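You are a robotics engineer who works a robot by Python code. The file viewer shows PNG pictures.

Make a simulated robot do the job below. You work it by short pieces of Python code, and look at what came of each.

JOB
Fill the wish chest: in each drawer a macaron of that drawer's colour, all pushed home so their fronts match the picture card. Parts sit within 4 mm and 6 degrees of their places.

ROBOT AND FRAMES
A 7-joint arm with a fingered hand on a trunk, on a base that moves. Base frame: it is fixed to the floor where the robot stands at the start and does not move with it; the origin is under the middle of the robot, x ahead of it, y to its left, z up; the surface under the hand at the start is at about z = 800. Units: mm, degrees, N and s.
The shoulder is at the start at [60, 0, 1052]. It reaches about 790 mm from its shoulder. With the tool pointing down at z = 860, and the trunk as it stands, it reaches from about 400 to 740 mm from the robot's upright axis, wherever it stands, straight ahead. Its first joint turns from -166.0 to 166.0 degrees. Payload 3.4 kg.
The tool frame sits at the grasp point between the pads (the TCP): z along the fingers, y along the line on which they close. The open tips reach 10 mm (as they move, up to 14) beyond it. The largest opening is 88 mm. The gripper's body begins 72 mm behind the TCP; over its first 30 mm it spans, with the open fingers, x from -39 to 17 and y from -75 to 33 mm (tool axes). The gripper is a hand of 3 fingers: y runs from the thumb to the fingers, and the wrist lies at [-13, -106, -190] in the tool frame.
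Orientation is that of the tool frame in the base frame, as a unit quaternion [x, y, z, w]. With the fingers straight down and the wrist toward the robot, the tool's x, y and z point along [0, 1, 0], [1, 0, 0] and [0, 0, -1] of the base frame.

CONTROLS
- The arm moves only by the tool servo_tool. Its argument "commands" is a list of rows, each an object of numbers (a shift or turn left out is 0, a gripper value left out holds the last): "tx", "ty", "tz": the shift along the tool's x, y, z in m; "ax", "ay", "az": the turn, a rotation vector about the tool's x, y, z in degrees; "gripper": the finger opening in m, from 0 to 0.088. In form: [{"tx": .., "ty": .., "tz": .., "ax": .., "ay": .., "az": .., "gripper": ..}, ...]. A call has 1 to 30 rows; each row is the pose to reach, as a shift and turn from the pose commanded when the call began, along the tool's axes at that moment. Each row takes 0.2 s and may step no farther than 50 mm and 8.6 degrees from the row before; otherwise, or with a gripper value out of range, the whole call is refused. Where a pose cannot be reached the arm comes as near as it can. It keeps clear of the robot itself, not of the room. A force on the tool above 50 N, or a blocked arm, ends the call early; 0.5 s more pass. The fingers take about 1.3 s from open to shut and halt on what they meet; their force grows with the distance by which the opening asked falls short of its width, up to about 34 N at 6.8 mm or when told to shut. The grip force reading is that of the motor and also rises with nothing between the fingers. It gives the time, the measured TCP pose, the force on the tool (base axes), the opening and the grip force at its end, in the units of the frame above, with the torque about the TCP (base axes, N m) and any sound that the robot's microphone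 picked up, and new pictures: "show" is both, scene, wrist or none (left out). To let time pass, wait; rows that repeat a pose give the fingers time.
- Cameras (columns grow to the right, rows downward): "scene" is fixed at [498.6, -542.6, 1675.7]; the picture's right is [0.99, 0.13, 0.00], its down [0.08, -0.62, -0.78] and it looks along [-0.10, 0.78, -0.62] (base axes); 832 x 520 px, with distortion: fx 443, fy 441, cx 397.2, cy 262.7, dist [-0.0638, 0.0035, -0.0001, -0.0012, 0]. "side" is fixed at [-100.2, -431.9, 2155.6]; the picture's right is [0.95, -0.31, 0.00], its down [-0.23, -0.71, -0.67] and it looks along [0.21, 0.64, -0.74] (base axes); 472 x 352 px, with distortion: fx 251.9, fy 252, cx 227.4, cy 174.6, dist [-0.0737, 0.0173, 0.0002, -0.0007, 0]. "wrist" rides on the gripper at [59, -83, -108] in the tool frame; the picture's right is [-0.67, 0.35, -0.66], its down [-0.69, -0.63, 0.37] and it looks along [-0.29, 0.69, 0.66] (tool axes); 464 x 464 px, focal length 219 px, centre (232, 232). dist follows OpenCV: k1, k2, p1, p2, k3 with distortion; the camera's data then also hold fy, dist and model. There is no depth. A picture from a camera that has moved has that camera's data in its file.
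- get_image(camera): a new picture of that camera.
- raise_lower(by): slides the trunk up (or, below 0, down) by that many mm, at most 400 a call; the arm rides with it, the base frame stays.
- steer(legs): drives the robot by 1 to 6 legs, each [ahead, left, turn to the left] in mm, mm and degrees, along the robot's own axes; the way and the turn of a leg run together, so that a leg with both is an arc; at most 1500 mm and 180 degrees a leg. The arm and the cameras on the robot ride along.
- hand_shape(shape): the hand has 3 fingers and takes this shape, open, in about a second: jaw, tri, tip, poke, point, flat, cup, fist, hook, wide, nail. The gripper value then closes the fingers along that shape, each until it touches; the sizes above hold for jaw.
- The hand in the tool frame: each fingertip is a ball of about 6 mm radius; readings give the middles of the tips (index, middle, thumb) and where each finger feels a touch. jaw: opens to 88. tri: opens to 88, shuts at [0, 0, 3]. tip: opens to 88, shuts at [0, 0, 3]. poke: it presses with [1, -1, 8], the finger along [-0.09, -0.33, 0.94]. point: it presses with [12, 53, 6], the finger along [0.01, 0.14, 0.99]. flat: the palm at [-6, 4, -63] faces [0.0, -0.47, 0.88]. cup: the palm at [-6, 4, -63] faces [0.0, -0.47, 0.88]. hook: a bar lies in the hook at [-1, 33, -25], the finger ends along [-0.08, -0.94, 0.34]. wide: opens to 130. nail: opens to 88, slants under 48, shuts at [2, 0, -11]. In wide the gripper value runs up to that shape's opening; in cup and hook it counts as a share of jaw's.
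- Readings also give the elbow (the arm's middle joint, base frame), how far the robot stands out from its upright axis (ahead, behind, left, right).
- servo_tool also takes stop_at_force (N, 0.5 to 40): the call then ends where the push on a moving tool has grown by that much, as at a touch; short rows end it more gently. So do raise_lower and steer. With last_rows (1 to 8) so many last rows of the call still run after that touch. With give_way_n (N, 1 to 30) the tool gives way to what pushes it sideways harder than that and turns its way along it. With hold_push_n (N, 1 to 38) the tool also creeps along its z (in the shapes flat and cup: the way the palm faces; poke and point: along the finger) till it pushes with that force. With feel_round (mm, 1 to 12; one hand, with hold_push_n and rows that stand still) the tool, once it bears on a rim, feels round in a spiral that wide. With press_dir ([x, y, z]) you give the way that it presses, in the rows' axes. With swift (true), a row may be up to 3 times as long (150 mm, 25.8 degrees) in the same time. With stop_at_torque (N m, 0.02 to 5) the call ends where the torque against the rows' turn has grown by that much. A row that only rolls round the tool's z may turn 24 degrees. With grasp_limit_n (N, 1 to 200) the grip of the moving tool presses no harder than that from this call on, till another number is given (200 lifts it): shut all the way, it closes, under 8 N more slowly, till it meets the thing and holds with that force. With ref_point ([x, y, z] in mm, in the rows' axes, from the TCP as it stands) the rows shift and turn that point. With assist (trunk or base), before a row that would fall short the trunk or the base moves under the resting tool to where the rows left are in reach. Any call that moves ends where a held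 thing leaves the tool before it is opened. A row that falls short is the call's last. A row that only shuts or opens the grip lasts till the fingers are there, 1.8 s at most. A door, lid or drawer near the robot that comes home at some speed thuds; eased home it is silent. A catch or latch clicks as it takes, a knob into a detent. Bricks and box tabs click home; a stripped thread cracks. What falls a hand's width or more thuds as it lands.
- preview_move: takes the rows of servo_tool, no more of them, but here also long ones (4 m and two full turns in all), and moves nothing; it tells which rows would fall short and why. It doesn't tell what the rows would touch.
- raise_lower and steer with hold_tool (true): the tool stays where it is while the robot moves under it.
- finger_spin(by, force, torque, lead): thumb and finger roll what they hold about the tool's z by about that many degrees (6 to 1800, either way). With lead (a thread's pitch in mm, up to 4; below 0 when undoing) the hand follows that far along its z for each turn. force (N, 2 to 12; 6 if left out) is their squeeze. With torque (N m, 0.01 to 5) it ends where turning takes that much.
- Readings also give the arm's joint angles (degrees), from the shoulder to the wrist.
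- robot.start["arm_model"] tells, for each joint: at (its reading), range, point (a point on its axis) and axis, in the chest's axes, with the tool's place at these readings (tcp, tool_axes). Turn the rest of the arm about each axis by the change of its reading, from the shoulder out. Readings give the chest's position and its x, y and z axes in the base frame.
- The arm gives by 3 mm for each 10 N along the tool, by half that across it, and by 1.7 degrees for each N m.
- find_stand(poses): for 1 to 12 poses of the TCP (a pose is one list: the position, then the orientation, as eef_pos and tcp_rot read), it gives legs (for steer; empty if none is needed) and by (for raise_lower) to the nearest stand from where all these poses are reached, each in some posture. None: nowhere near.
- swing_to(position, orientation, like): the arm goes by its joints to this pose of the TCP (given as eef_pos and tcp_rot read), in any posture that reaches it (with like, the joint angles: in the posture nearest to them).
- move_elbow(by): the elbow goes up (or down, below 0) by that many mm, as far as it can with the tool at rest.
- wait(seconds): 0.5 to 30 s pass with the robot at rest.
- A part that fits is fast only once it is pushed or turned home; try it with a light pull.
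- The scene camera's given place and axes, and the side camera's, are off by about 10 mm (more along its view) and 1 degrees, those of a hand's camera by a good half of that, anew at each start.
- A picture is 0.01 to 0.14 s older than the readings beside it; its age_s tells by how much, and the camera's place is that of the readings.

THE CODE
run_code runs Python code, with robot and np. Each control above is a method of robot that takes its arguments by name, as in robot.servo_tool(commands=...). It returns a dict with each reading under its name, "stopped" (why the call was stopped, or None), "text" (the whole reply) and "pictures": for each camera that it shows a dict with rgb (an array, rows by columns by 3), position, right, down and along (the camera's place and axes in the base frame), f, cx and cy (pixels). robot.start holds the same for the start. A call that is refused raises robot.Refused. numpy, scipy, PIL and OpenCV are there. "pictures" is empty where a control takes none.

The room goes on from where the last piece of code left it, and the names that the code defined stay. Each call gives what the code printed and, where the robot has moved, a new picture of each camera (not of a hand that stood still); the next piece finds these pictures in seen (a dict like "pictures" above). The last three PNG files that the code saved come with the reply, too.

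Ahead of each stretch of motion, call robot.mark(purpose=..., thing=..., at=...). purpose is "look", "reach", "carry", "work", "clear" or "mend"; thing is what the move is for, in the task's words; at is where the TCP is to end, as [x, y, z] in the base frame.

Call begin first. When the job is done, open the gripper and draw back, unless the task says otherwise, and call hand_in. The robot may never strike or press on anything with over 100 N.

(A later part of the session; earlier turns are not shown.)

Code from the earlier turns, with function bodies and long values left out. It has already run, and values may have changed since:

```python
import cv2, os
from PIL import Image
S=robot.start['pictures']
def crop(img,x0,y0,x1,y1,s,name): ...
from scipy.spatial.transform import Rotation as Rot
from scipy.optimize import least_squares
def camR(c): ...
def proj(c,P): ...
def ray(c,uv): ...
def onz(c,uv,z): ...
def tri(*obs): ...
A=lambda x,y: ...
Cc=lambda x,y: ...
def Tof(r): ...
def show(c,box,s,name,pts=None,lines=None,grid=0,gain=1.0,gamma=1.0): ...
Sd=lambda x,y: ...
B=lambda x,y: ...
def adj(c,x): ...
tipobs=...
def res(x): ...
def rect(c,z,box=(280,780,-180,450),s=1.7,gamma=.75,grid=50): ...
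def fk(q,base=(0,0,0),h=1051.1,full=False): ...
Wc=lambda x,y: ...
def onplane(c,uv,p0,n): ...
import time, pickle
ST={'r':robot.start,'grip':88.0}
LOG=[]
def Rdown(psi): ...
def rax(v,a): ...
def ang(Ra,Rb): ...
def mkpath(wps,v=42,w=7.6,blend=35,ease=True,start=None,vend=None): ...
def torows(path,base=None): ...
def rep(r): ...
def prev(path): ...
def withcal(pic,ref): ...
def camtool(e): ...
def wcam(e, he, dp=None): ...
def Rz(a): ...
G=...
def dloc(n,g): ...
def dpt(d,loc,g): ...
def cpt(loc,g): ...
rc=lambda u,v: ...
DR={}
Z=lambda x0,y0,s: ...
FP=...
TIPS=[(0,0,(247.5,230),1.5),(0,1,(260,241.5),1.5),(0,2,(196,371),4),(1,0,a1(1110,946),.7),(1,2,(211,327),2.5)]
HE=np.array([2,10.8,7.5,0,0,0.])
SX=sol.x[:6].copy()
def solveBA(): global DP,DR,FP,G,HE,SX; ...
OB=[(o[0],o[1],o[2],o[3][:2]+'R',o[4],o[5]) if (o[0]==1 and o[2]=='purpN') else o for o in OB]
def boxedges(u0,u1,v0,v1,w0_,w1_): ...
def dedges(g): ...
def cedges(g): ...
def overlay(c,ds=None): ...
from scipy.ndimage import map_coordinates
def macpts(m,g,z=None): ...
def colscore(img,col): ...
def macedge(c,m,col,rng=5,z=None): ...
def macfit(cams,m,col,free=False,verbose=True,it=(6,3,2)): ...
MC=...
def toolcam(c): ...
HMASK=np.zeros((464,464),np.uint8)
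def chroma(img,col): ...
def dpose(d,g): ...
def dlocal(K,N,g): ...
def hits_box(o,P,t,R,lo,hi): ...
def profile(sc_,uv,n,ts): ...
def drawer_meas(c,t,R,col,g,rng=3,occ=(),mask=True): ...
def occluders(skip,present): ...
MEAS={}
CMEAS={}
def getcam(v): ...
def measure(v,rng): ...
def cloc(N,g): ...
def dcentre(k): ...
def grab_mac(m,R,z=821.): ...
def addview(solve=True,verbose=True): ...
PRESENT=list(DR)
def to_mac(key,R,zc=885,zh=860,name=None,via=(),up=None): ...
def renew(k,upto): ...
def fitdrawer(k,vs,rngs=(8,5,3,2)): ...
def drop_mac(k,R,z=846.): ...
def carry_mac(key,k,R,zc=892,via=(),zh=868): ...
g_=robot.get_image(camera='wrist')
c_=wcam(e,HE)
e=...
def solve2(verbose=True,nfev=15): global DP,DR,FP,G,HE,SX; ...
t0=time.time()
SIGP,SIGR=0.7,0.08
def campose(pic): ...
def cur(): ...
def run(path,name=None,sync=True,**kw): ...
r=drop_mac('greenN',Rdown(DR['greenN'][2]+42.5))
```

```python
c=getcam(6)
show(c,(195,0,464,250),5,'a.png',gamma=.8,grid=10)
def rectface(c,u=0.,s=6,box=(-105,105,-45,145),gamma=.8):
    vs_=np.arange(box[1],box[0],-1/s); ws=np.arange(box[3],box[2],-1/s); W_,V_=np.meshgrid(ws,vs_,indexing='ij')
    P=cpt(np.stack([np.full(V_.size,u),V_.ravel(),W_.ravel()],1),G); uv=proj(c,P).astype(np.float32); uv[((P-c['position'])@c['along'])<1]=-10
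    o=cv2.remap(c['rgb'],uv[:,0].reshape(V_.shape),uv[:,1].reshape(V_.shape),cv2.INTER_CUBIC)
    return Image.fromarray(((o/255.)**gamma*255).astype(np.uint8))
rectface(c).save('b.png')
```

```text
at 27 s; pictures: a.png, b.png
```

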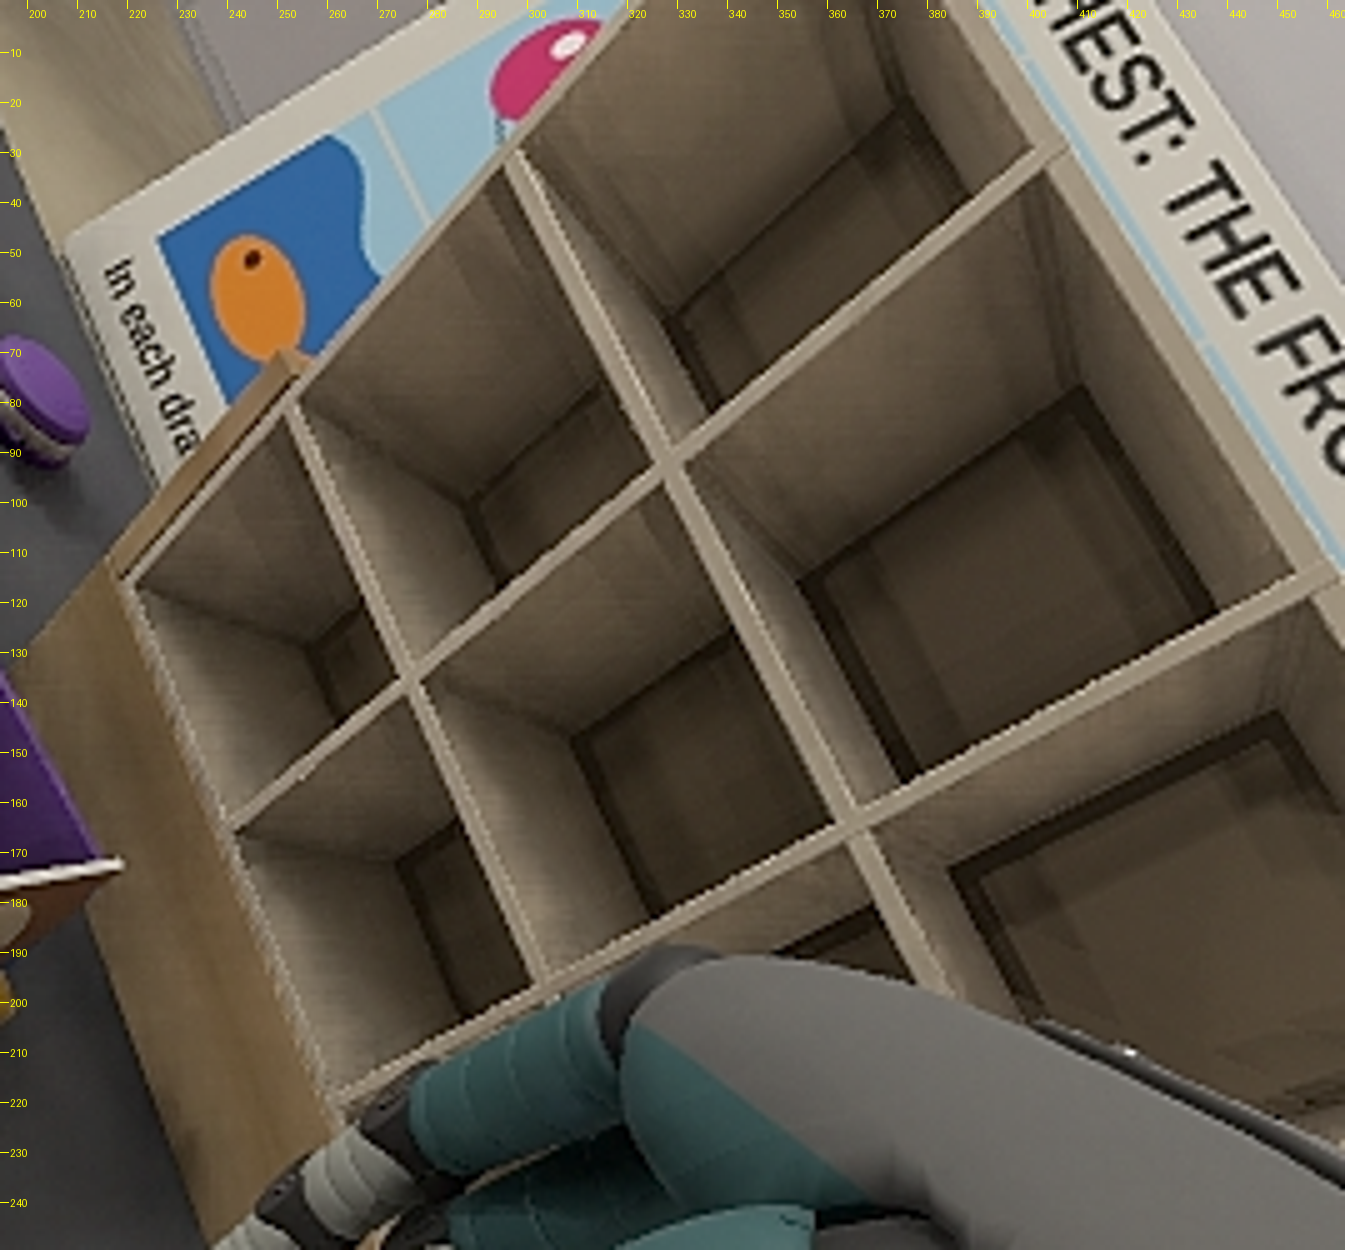

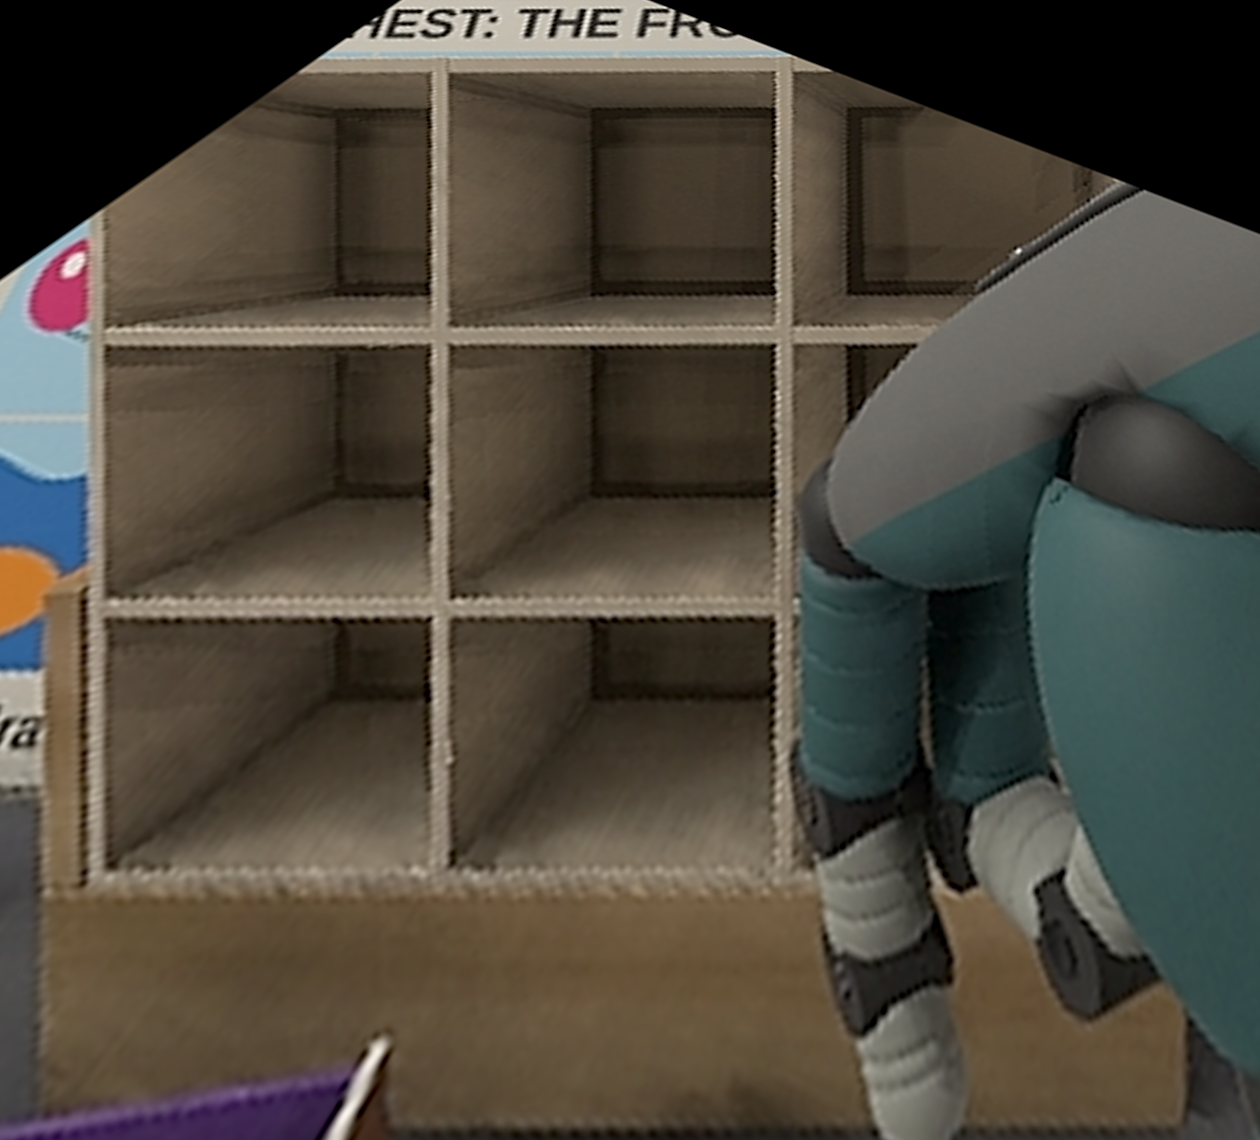

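```python
def chest_meas(c,rng=2.,occ=(),mask=True,cells=None):
    gray=c['rgb'].astype(float).mean(2); chn=c['rgb'].astype(float); H,W=gray.shape; out=[]; ts=np.arange(-rng-3,rng+3.01,.15); wid=[]
    L=[((0,i,j+f),1) for i in range(4) for j in range(3) for f in (.2,.4,.6,.8)]+[((0,i+f,j),2) for i in range(3) for j in range(1,4) for f in (.2,.4,.6,.8)]
    for N,axn in L:
        N=np.array(N,float); l0=cloc(N[None],G)[0]; P=cpt(l0,G); e=np.eye(3)[axn]; tg=np.eye(3)[3-axn]
        if (P-c['position'])@c['along']<20: continue
        if any(hits_box(c['position'],P[None],*ob)[0] for ob in occ): continue
        U=[proj(c,cpt(l0+k*tg+ts[:,None]*e,G)) for k in (-2,-1,0,1,2)]; u=U[2]; allu=np.concatenate(U)
        if allu.min()<2 or allu[:,0].max()>W-3 or allu[:,1].max()>H-3: continue
        if mask is not None and W==464 and (HMASK if mask is True else mask)[allu[:,1].astype(int),allu[:,0].astype(int)].any(): continue
        tv=U[4][len(ts)//2]-U[0][len(ts)//2]; n=np.array([tv[1],-tv[0]])/np.linalg.norm(tv); pxmm=abs((u[-1]-u[0])@n)/(ts[-1]-ts[0])
        if pxmm<.55: continue
        pr=np.mean([map_coordinates(gray,q[:,::-1].T,order=1) for q in U],0); gr=np.gradient(pr); best=None
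        for j in range(len(ts)):
            for wd in range(14,22):
                k=j+wd
                if k<len(ts) and abs(ts[j]+ts[k])/2<=rng:
                    sc_=min(gr[j],-gr[k])*2+gr[j]-gr[k]
                    if best is None or sc_>best[0]: best=(sc_,j,k)
        _,j,k=best
        if min(gr[j],-gr[k])/.15/pxmm<3: continue
        def pk(gv,j):
            a=max(j-4,0);b=min(j+5,len(ts)); w=np.clip(gv[a:b]-.4*gv[a:b].max(),0,None); return (ts[a:b]*w).sum()/w.sum()
        t0_,t1_=pk(gr,j),pk(-gr,k); tm=(t0_+t1_)/2
        rgb=np.array([map_coordinates(chn[...,z],proj(c,cpt(l0+tm*e,G))[:,::-1].T,order=1)[0] for z in range(3)])
        if not(rgb[0]>rgb[1]>rgb[2]-2): continue
        out.append((N,n,proj(c,cpt(l0+tm*e,G))[0])); wid.append((t1_-t0_,pxmm))
    return out,np.array(wid)
def cmeasure(v,rng=2.,**kw):
    occ=[(*dpose(DR[k],G),np.array([-16,-27.,0]),np.array([57,27.,41])) for k in LOG[v]['present']]
    o,w=chest_meas(getcam(v),rng,occ,**kw)
    if len(o)>3: CMEAS[v]=[np.array(z) for z in zip(*o)]
    return w
for rng in (3.5,1.5):
    for v in (1,5,6):
        w=cmeasure(v,rng); print(v,len(w),np.median(w[:,0]).round(2) if len(w) else '', w[w[:,1]>1.6,0].mean() if len(w) else '')
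    measure(6,3); solve2(2 if rng<2 else False)
q=macfit([getcam(6)],MC['k2'][1],'pink'); MC['k2']=('pink',q)
```

```text
code26:37: RuntimeWarning: Mean of empty slice.
  w=cmeasure(v,rng); print(v,len(w),np.median(w[:,0]).round(2) if len(w) else '', w[w[:,1]>1.6,0].mean() if len(w) else '')
numpy/_core/_methods.py:144: RuntimeWarning: invalid value encountered in scalar divide
  ret = ret.dtype.type(ret / rcount)
1 9 2.89 nan
5 7 2.98 nan
6 44 2.83 2.976503733149764
1 11 2.86 nan
5 7 2.98 nan
6 46 2.81 2.854583366600993
HE [2.53, 9.51, 7.39, -0.06, 0.07, 0.28] [0.51, 0.55, 0.82, 0.05, 0.05, 0.12]
{'zm': (809.48, 0.92), 'D': (55.53, 0.14), 'Wb': (52.18, 0.15), 'Hb': (37.36, 0.17), 'Hp': (40.0, 0.17), 'cx': (607.78, 0.83), 'cy': (-38.41, 0.77), 'cpsi': (-5.78, 0.27), 'cz': (850.81, 0.94), 'py': (57.07, 0.16), 'pz': (45.1, 0.16), 'bias': (0.33, 0.05)}
{'fish': [551.5, 364.3, 28.4], 'pinkL': [457.1, 315.7, 68.5], 'star': [416.2, 242.8, -9.7], 'purpL': [358.7, 138.5, 43.0], 'greenN': [375.5, -11.3, 20.4], 'purpN': [553.0, -19.6, 96.3], 'greenM': [536.3, 160.6, 173.7], 'purpR': [654.0, 213.5, 161.6], 'pinkR': [680.8, 306.1, 147.8]}
0 116 0.17 dp [0.03, 0.01, -0.32, 0.01, 0.0, -0.02] eef-cam [0. 0. 0.] [-0.0, 0.0, -0.0]
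1 142 0.07 dp [-0.55, 0.47, -0.34, -0.04, 0.01, 0.04] eef-cam [-0.   0.3  0.7] [-0.01, 0.02, 0.08]
2 68 0.09 dp [0.28, -0.27, 0.41, 0.03, -0.03, 0.09] eef-cam [ 2.5 -1.8  0.9] [0.09, -0.05, 0.08]
3 48 0.07 dp [-0.69, 0.18, -0.19, -0.0, 0.03, -0.06] eef-cam [ 0.1 -1.   0.5] [-0.05, -0.01, -0.04]
4 100 0.1 dp [0.3, 0.93, -0.26, -0.05, 0.0, -0.01] eef-cam [1.  0.5 0.7] [-0.07, 0.02, 0.04]
5 109 0.1 dp [0.19, -0.13, 0.41, 0.01, -0.01, -0.01] eef-cam [ 0.5 -0.8  2.8] [-0.1, 0.01, 0.1]
6 95 0.06 dp [0.2, -0.91, 0.96, 0.06, -0.0, -0.01] eef-cam [1.7 0.2 1.9] [0.11, -0.14, 0.18]
  mac pink [526.5 -98.3] n [17] med 0.19
at 27 s; pictures: none, as the robot has not moved
```

```python
def syncv():
    c=getcam(len(LOG)-1); ST['pose']=(c['tp'].copy(),c['tR'].copy())
def grab_mac(m,R,z=821.):
    p=np.array([m[0],m[1],z]); path=mkpath([dict(p=p,R=R,v=22)]); path.append((p,R,path[-1][2])); path.append((p,R,0))
    return run(path,grasp_limit_n=5)
syncv()
r=grab_mac(MC['k2'][1],Rdown(30))
if 21<r['gripper_width']<32:
    c=carry_mac('k2','star',Rdown(DR['star'][2]+42.5))
    show(c,(0,100,464,464),2.8,'a.png',gamma=.6,lines=overlay(c,PRESENT))
```

```text
t 29.8 pos [525.5, -97.8, 821.4] F [-0.5, -0.2, -0.7] w 25.7 ff 5.4 q [65.9, 56.4, 54.3, 101.8, -27.2, 20.1, -41.2]   {'touch': [[0.5, 15.2, 2.7], None, [-0.5, -13.6, 3.1]]}
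t 33.1 pos [446.0, 239.7, 870.6] F [0.3, -1.0, -0.2] w 24.8 ff 4.7 q [-22.1, 21.8, 8.0, 120.0, -18.2, 1.2, 13.9]   {'touch': [[-0.5, 15.3, 3.0], None, [0.0, -14.0, 2.6]]}
  settled-aim [ 0.2  1.3 -0.3] [0.23, -0.2, -0.16]
   star [416.2 242.8  -9.7] -> [416.5 242.9  -9.6] n 19 med 0.05
at 33 s; pictures: scene, wrist, side, a.png
```

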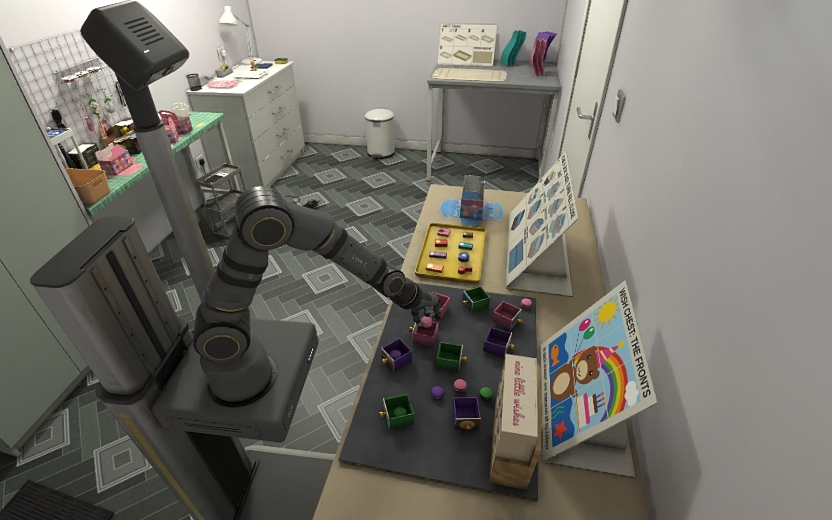

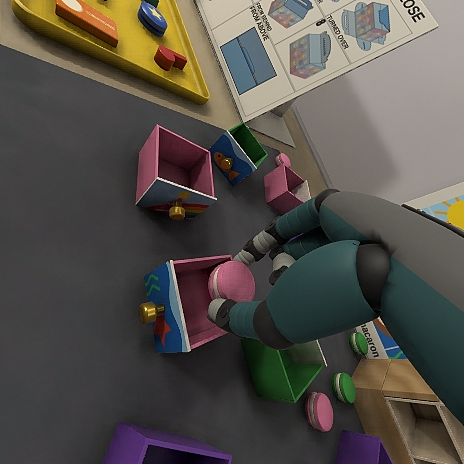

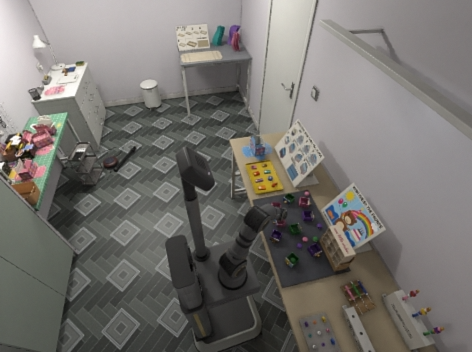

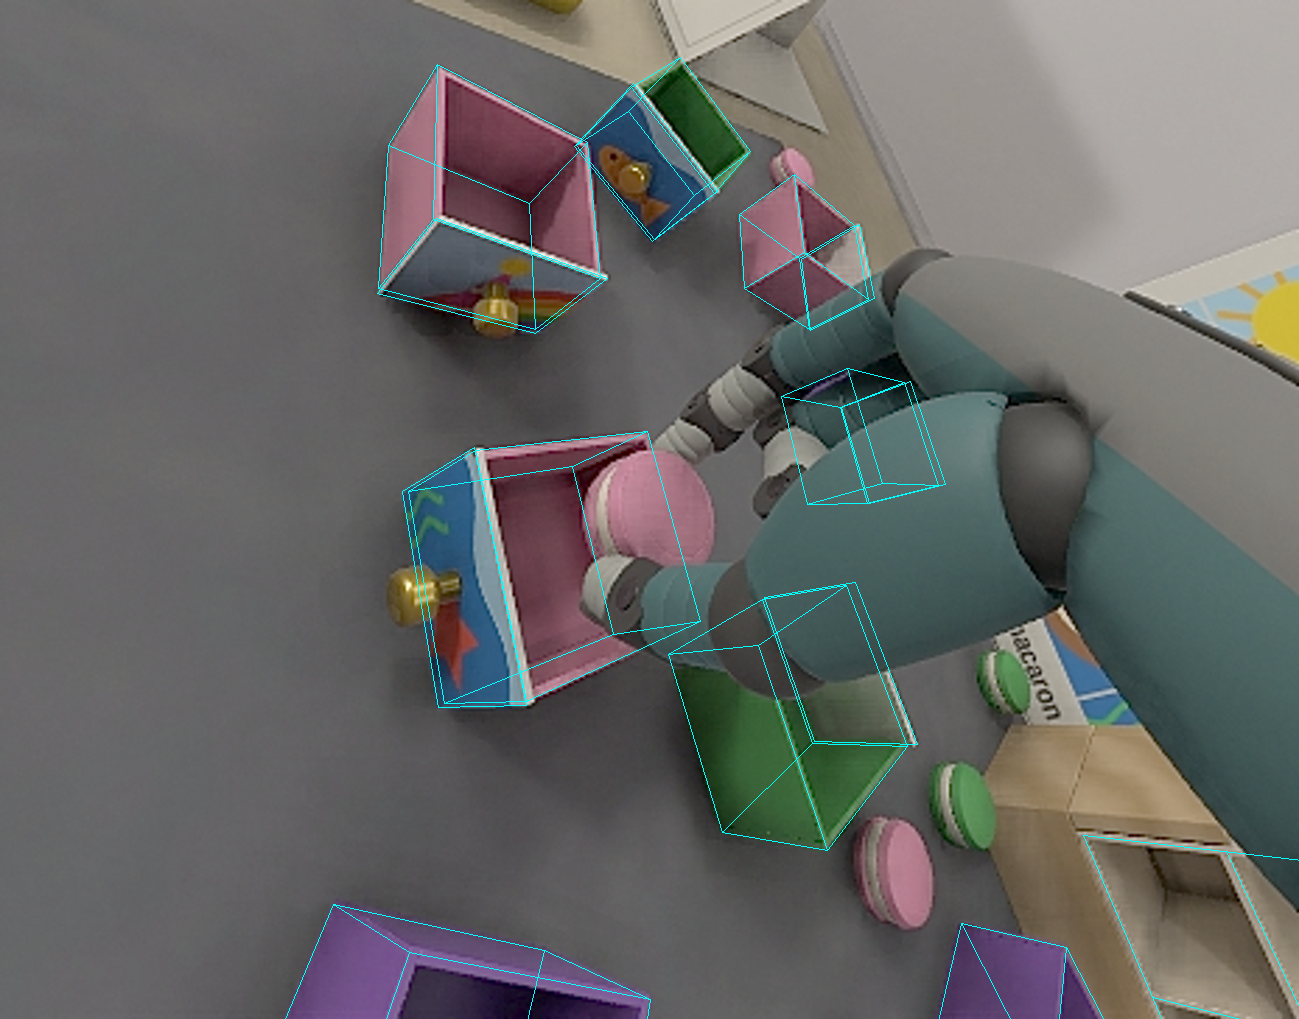

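```python
def step(kdrop,Rdrop,key,Rpick,knext,Rnext,zc=882,viaP=(),viaC=(),zc2=892):
    r=drop_mac(kdrop,Rdrop); renew(kdrop,len(LOG))
    if r['stopped']: return
    m0=MC[key][1].copy(); c=to_mac(key,Rpick,zc=zc,via=viaP)
    if c is None: return
    show(c,(0,100,464,464),2.2,'b.png',gamma=.6,lines=overlay(c,PRESENT))
    q=macfit([c],MC[key][1],MC[key][0],verbose=False)
    if q is None or np.linalg.norm(q-m0)>5: print('macaron not as expected'); return
    r=grab_mac(q,Rpick)
    if 21<r['gripper_width']<32:
        c=carry_mac(key,knext,Rnext,via=viaC,zc=zc2)
        if c is not None: show(c,(0,100,464,464),2.2,'a.png',gamma=.6,lines=overlay(c,PRESENT))
step('star',Rdown(DR['star'][2]+42.5),'k1',Rdown(15),'pinkL',Rdown(DR['pinkL'][2]-42.5))
```

```text
t 35.5 pos [445.2, 238.7, 848.5] F [0.1, -0.1, 0.0] w 29.5 ff 0.0 q [-25.6, 25.1, 4.1, 120.2, -17.8, -2.5, 13.9]   {}
t 37.7 pos [536.6, 85.2, 860.8] F [0.3, 0.1, -0.2] w 40.3 ff 0.1 q [7.9, 29.2, 16.7, 111.3, -17.5, 4.0, 5.8]   {}
  settled-aim [0.7 0.1 1. ] [0.19, -0.14, 0.27]
  mac pink [538.   88.5] n [19] med 0.15
t 40.3 pos [536.0, 86.9, 821.7] F [0.0, -1.1, 0.0] w 24.2 ff 5.2 q [-0.2, 34.4, 8.2, 111.4, -16.6, -2.4, 7.3]   {'touch': [[0.2, 14.7, 3.6], None, [0.4, -13.7, 3.0]]}
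t 43.7 pos [469.3, 341.0, 868.1] F [0.5, -0.6, -0.4] w 24.4 ff 4.6 q [-47.4, 35.2, -7.2, 98.0, -28.5, 12.9, 42.7]   {'touch': [[-1.0, 14.6, 3.0], None, [1.0, -13.3, 3.2]]}
  settled-aim [ 1.3 -1.5 -0.4] [-0.25, -0.15, -0.19]
   pinkL [457.1 315.7  68.5] -> [457.5 315.2  68.6] n 24 med 0.09
at 44 s; pictures: scene, wrist, side, b.png, a.png
```

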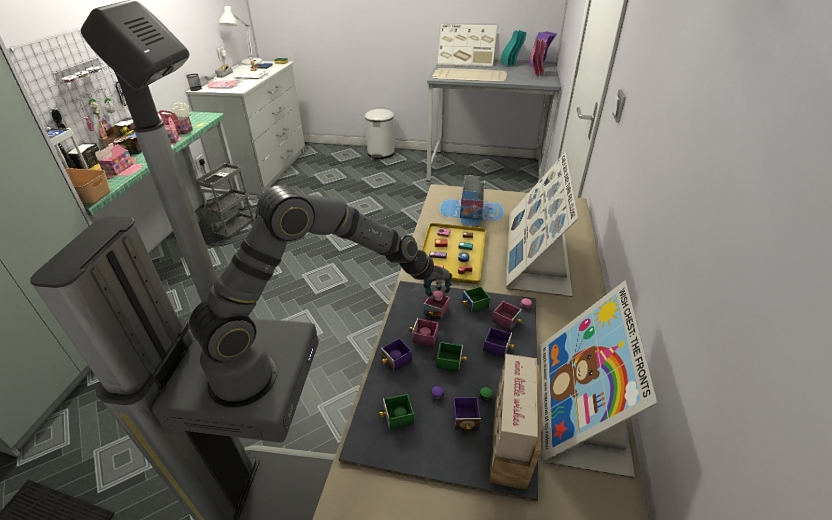

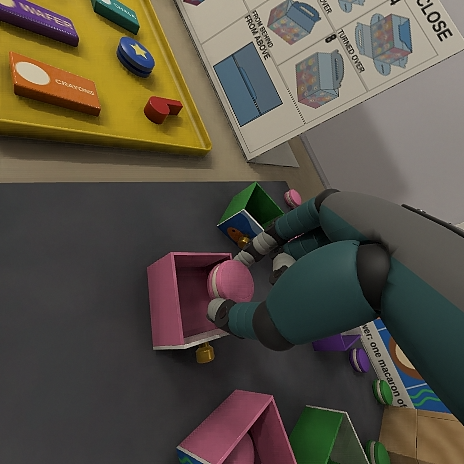

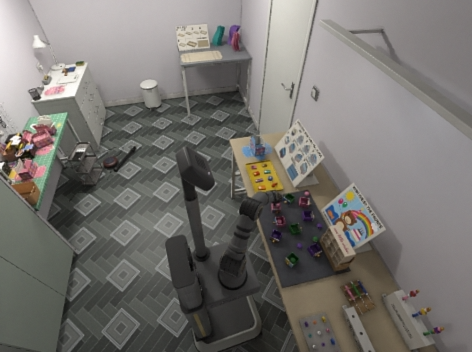

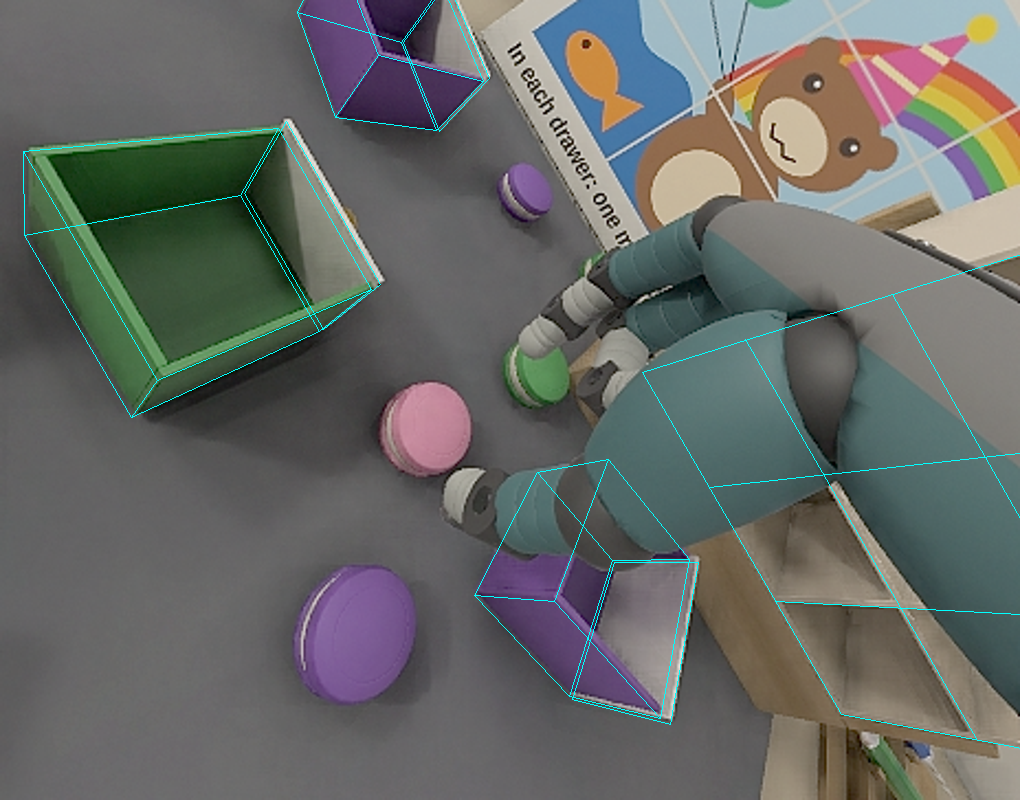

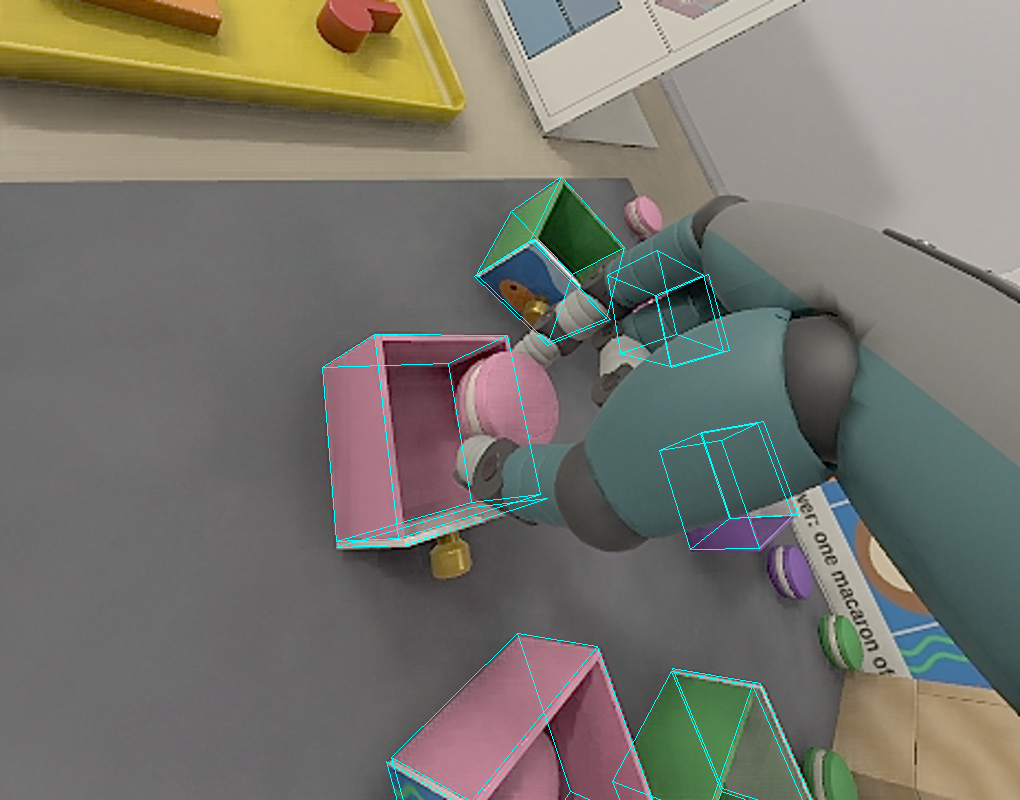

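```python
def Rt(psi,tau): return Rdown(psi)@rax([0,1,0],-tau)
def handspheres(w,shape):
    h=w/2+6; S_=[]; nm=[]
    def chain(pts,name):
        for (a,ra),(b,rb) in zip(pts[:-1],pts[1:]):
            for u in np.linspace(0,1,4): S_.append((*(np.array(a)*(1-u)+np.array(b)*u),ra*(1-u)+rb*u)); nm.append(name)
    ip=np.interp(h,[6,20,28,50],[17,29.5,36.5,49]); mc=np.interp(h,[6,28,50],[30,38,42])
    chain([((0,-h,2),6.3),((0,-ip,-13),8.5),((0,-mc,-45),12),((-3,-40,-80),18)],'thumb')
    dp=np.interp(h,[6,28,50],[14,34.5,52]); pp=np.interp(h,[6,28,50],[27,40,52])
    xi=5 if shape=='jaw' else 0
    chain([((xi,h,3),6),((xi+1,dp,-9),6.8),((xi+3,pp,-27),7.8),((10,34,-60),10),((8,15,-85),12)],'index')
    if shape=='jaw': chain([((-9,h,3),6),((-9.5,dp+1,-10),6.8),((-11,pp+2,-29),7.8),((-13,36,-62),10),((-13,15,-85),12)],'middle')
    else: chain([((-7,-3,-42),6),((-8,5,-27),7),((-10,28,-24),8),((-13,36,-62),10),((-13,15,-85),12)],'middle')
    for x in (-33,-11,11):
        for y in (-69,-45,-20,5,27):
            for z in (-78,-96): S_.append((x,y,z,6)); nm.append('body')
    chain([((-13,-42,-108),32),((-13,-64,-136),42),((-13,-106,-190),52)],'wrist')
    S_.append((61,-78,-104,24)); nm.append('cam'); S_.append((35,-75,-115,20)); nm.append('cam')
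    return np.array(S_),nm
def sdbox(P,t,R,lo,hi):
    q=(P-t)@R; lo=np.array(lo,float);hi=np.array(hi,float); d=np.abs(q-(lo+hi)/2)-(hi-lo)/2
    return np.linalg.norm(np.maximum(d,0),axis=1)+np.minimum(d.max(1),0)
INCHEST={}
def world(skip=()):
    t=cpt((0,0,0),G);R=Rz(G['cpsi']); W={'chest':(t,R,(0,-87,-1.3),(61,87,136.6)),'stand':(t,R,(-1,-95,-42),(70,95,48)),'standback':(t,R,(60,-95,-42),(70,95,110))}
    W['card']=(np.array([741,246,807.]),Rz(-5.6)@rax([0,1,0],30.5),(0,-320,0),(60,0,280))
    W['card2']=(np.array([700,450,806.]),Rz(-5.6)@rax([0,1,0],30.5),(0,0,0),(60,320,280))
    W['mat']=(np.array([0,0,G['zm']]),np.eye(3),(290,-400,-40),(1000,1000,0))
    for k in PRESENT:
        if k in skip: continue
        W[k]=(*dpose(DR[k],G),(0,-26,0),(56,26,40)); W[k+'.knob']=(*dpose(DR[k],G),(-18,-7,13),(0,7,27))
    for k,(i,j) in INCHEST.items():
        if k in skip: continue
        W[k+'.knob']=(cpt((0,(1-i)*G['py'],j*G['pz']+1.3),G),R,(-18,-7,13),(0,7,27))
    return W
def clearance(path,shape='tip',skip=(),held=None,w=None,top=4,lim=25):
    W=world(skip); best={}
    for n,(p,R,g) in enumerate(path):
        Sp,nm=handspheres(w if (w is not None and g<w) else g,shape)
        if held is not None: Sp=np.r_[Sp,held]; nm=nm+['held']*len(held)
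        P=p+Sp[:,:3]@R.T
        for k,b in W.items():
            d=sdbox(P,*b)-Sp[:,3]; i=np.argmin(d)
            if k not in best or d[i]<best[k][0]: best[k]=(round(float(d[i]),1),nm[i],n)
    return [(k,)+v for k,v in sorted(best.items(),key=lambda z:z[1][0])[:top] if v[0]<lim]
for key,R in dict(p3=Rdown(12),g3=Rt(-4,18),g2=Rt(15,20),p2=Rt(45,10)).items():
    m=MC[key][1]; p=np.array([m[0],m[1],821.]); print(key,m,clearance([(p-R[:,2]*s,R,42) for s in (0,15,30,45,60)],top=5))
for k,R in dict(purpR=Rdown(24.1),fish=Rt(70.9,18),greenM=Rt(36.2,20),purpN=Rt(53.8,10),pinkL=Rdown(26)).items():
    d=dcentre(k)+2.5*R[:2,1]; print(k,clearance([(np.array([d[0],d[1],z]),R,32) for z in (846,860,890)],skip=[k]))
```

```text
p3 [667.6 139.3] [('mat', 2.5, 'index', 0), ('chest', 20.8, 'wrist', 0)]
g3 [685.6  73.9] [('mat', 2.7, 'index', 0), ('card', 8.7, 'index', 0), ('stand', 10.6, 'body', 0), ('standback', 11.5, 'body', 0), ('chest', 17.3, 'body', 0)]
g2 [597.7  69.3] [('mat', 2.7, 'index', 0), ('stand', 10.5, 'middle', 0), ('chest', 16.4, 'body', 0), ('purpN', 16.4, 'thumb', 0), ('greenM', 24.4, 'cam', 0)]
p2 [485.9  61.1] [('mat', 2.6, 'index', 0)]
purpR []
fish []
greenM []
purpN []
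pinkL []
at 44 s; pictures: none, as the robot has not moved
```

```python
step('pinkL',Rdown(DR['pinkL'][2]-42.5),'p3',Rdown(15),'purpR',Rdown(DR['purpR'][2]+42.5-180))
```

```text
t 45.9 pos [467.5, 342.3, 846.9] F [-0.6, -0.5, 0.8] w 30.7 ff 0.1 q [-50.2, 38.3, -10.3, 98.2, -28.9, 9.8, 45.2]   {}
t 48.9 pos [666.0, 139.4, 859.1] F [-0.2, 0.3, -0.7] w 40.8 ff 0.1 q [-2.2, 55.1, 15.2, 66.1, -18.5, 23.7, 6.1]   {}
  settled-aim [-0.8 -0.9 -2.2] [0.15, 0.1, 0.16]
  mac purple [665.2 138.5] n [29] med 0.14
t 51.6 pos [664.2, 140.8, 822.3] F [0.2, -0.1, -0.5] w 26.0 ff 5.3 q [-3.6, 58.9, 13.0, 66.2, -18.9, 19.5, 7.8]   {'touch': [[0.9, 13.7, 3.0], None, [0.1, -15.1, 1.7]]}
t 53.6 pos [628.2, 225.3, 870.3] F [0.2, 0.3, -0.7] w 25.6 ff 4.6 q [-8.9, 51.6, 17.4, 71.0, -22.9, 22.8, 9.8]   {'touch': [[1.7, 14.0, 2.8], None, [-0.8, -15.0, 2.2]]}
  settled-aim [-0.7  0.9 -0.3] [-0.22, -0.26, -0.38]
   purpR [654.  213.5 161.6] -> [654.1 212.6 161.4] n 25 med 0.09
at 54 s; pictures: scene, wrist, side, b.png, a.png
```

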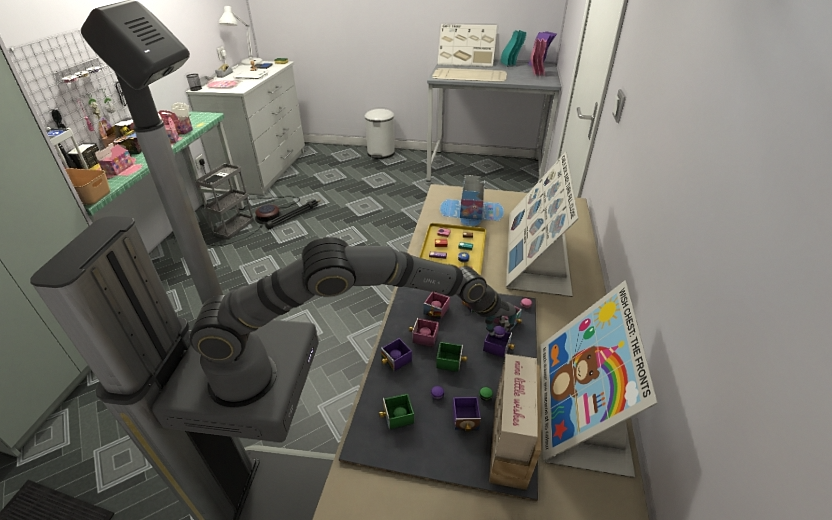

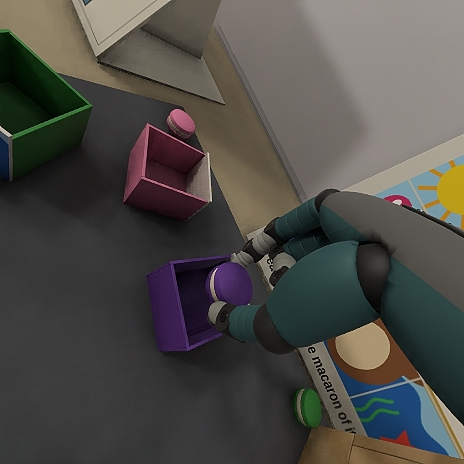

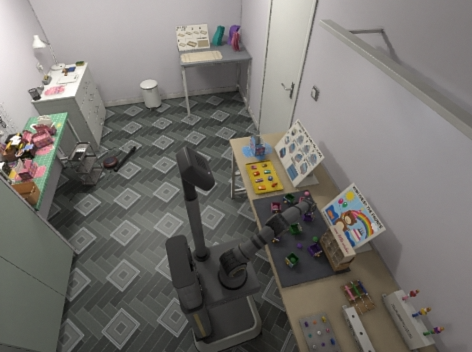

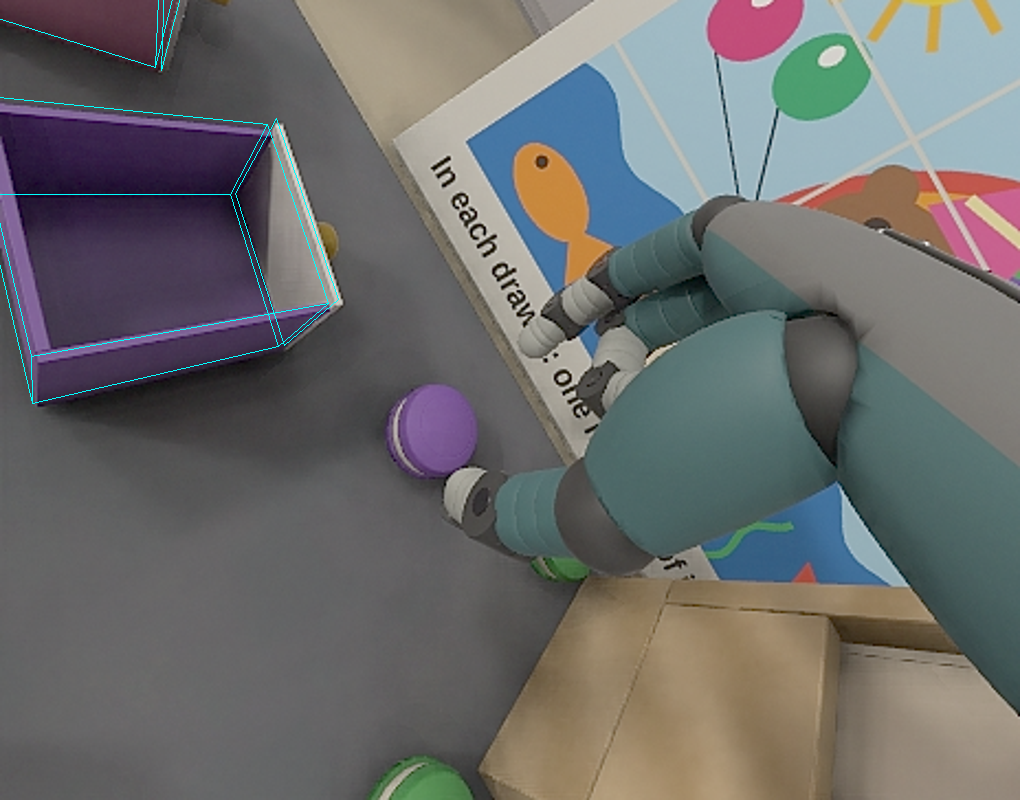

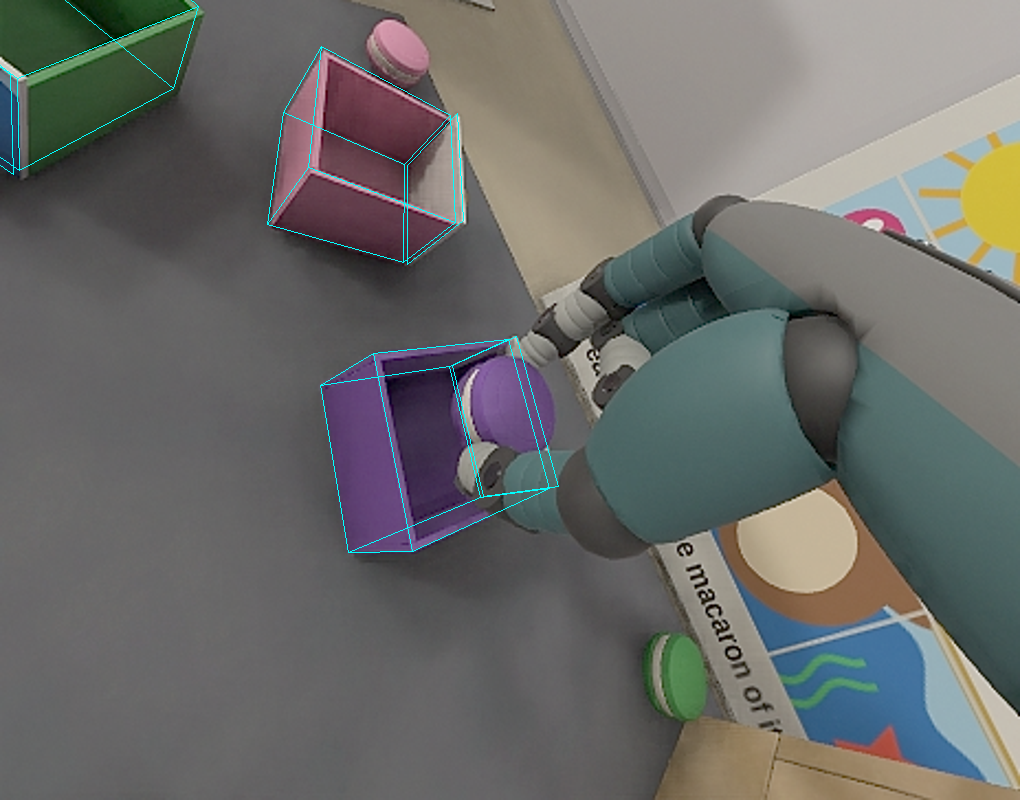

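```python
for v in range(7,len(LOG)): 
    measure(v,3)
    if v in(7,8): cmeasure(v,2)
solve2(2)
bb=Z(0,100,2.2); ca,cb=getcam(10),getcam(11)
print('card corner',tri((ca,bb(394,142)),(cb,bb(541,298))))
Pc=tri((ca,bb(394,142)),(cb,bb(541,298)))[0]
print('card edge',onz(ca,bb(570,455),Pc[2]),onz(cb,bb(736,720),Pc[2]))
inv=lambda P:(np.array(P)-cpt((0,0,0),G))@Rz(G['cpsi'])
print('stand back corner',inv(onz(ca,bb(586,579),G['zm'])),inv(onz(cb,bb(688,721),G['zm'])),'front',inv(onz(ca,bb(479,770),G['zm'])))
q=macfit([cb],MC['g3'][1],'green'); print(inv([*q,0])); MC['g3']=('green',q)
print(inv(onplane(ca,bb(838,618),cpt((0,95,0),G),Rz(G['cpsi'])[:,1])))
MC['k3']=('pink',macfit([cb],MC['k3'][1],'pink'))
```

```text
HE [2.68, 9.19, 7.06, -0.06, 0.07, 0.31] [0.45, 0.51, 0.8, 0.04, 0.04, 0.1]
{'zm': (809.58, 0.86), 'D': (55.63, 0.11), 'Wb': (52.24, 0.11), 'Hb': (37.35, 0.13), 'Hp': (40.05, 0.13), 'cx': (607.57, 0.62), 'cy': (-38.93, 0.58), 'cpsi': (-5.84, 0.14), 'cz': (850.92, 0.86), 'py': (57.11, 0.13), 'pz': (45.13, 0.13), 'bias': (0.3, 0.05)}
{'fish': [551.8, 363.9, 28.2], 'pinkL': [457.5, 315.2, 68.6], 'star': [416.2, 242.6, -9.7], 'purpL': [358.5, 138.3, 42.8], 'greenN': [375.5, -11.3, 20.4], 'purpN': [552.8, -20.1, 96.2], 'greenM': [536.4, 160.2, 173.8], 'purpR': [654.0, 212.7, 161.2], 'pinkR': [681.2, 305.6, 147.8]}
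0 116 0.17 dp [0.3, -0.23, -0.38, -0.01, -0.01, -0.05] eef-cam [0. 0. 0.] [-0.0, 0.0, -0.0]
1 142 0.07 dp [-0.04, 0.03, -0.49, -0.03, 0.02, -0.0] eef-cam [-0.   0.3  0.7] [-0.01, 0.02, 0.08]
2 68 0.1 dp [0.61, -0.27, 0.28, 0.03, -0.03, 0.07] eef-cam [ 2.5 -1.8  0.9] [0.09, -0.05, 0.08]
3 48 0.07 dp [-0.58, 0.23, -0.29, -0.01, 0.04, -0.09] eef-cam [ 0.1 -1.   0.5] [-0.05, -0.01, -0.04]
4 100 0.09 dp [0.41, 0.89, -0.44, -0.04, 0.01, -0.04] eef-cam [1.  0.5 0.7] [-0.07, 0.02, 0.04]
5 109 0.11 dp [0.23, -0.18, 0.25, 0.01, -0.01, -0.04] eef-cam [ 0.5 -0.8  2.8] [-0.1, 0.01, 0.1]
6 95 0.06 dp [0.23, -1.32, 0.82, 0.06, 0.0, -0.02] eef-cam [1.7 0.2 1.9] [0.11, -0.14, 0.18]
7 131 0.08 dp [-0.26, -0.17, 0.59, -0.05, -0.02, 0.01] eef-cam [-0.1 -1.1  2.9] [-0.08, -0.02, 0.09]
8 110 0.1 dp [-0.87, -0.78, -0.4, -0.02, 0.01, -0.04] eef-cam [-2.4 -1.  -0.2] [-0.08, -0.1, 0.09]
9 73 0.07 dp [0.18, 0.63, -0.35, 0.01, -0.0, 0.12] eef-cam [-1.6 -0.4  0.5] [-0.03, -0.08, 0.28]
10 40 0.09 dp [-0.15, 0.69, 0.45, -0.01, -0.01, 0.06] eef-cam [-0.8  1.1  1.3] [-0.24, -0.03, 0.11]
11 76 0.09 dp [-0.28, 0.49, 0.58, 0.06, 0.02, 0.05] eef-cam [-0.9  1.   2.6] [0.0, 0.13, 0.24]
card corner (array([743.7, 243.3, 804. ]), [np.float64(0.20087137532991528), np.float64(0.20087137532973792)])
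card edge [723.3  80.7 804. ] [719.9   8.4 804. ]
stand back corner [ 69.9  95.2 -41.3] [ 68.2  93.8 -41.3] front [  0.2  94.9 -41.3]
  mac green [683.7  73.4] n [29] med 0.18
[  64.3  119.5 -850.9]
[60.5 95.  50.3]
  mac pink [718.4 386. ] n [14] med 0.06
at 54 s; pictures: none, as the robot has not moved
```

```python
def drop_mac(k,R,z=846.):
    toward_front=(R[:2,1]@Rz(DR[k][2])[:2,0])<0
    d=dcentre(k)+(1.5 if toward_front else 2.5)*R[:2,1]; p=np.array([d[0],d[1],z+(.7 if toward_front else 0)])
    path=mkpath([dict(p=p,R=R,v=14)]); path.append((p,R,0)); path.append((p,R,32.)); path.append((p,R,32.))
    return run(path,stop_at_force=4)
syncv()
r=drop_mac('purpR',Rdown(DR['purpR'][2]+42.5-180)); renew('purpR',len(LOG))
Rg=Rt(-4,20); m=MC['g3'][1]; p=cur()[0]
path=mkpath([dict(p=[p[0],p[1],882],b=18),dict(p=np.array([m[0],m[1],821])-Rg[:,2]*61,R=Rg,g=42,b=18),dict(p=np.array([m[0],m[1],821])-Rg[:,2]*39)])
print(clearance(path,skip=['purpR']))
if not r['stopped']:
    c=to_mac('g3',Rg)
    show(c,(0,100,464,464),2.8,'a.png',gamma=.6,lines=overlay(c,PRESENT))
```

```text
t 56.1 pos [629.0, 222.1, 848.9] F [-0.2, -0.1, -0.1] w 31.2 ff 0.0 q [-8.5, 54.2, 17.4, 70.5, -22.8, 21.2, 9.3]   {}
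[]
t 58.5 pos [683.5, 88.5, 858.2] F [0.3, -0.4, -0.8] w 40.4 ff 0.1 q [-20.3, 63.2, -9.6, 51.6, -31.8, 40.1, 35.1]   {}
  settled-aim [-0.   0.2 -1.3] [0.04, 0.46, 0.2]
  mac green [682.2  74.4] n [34] med 0.21
at 58 s; pictures: scene, wrist, side, a.png
```

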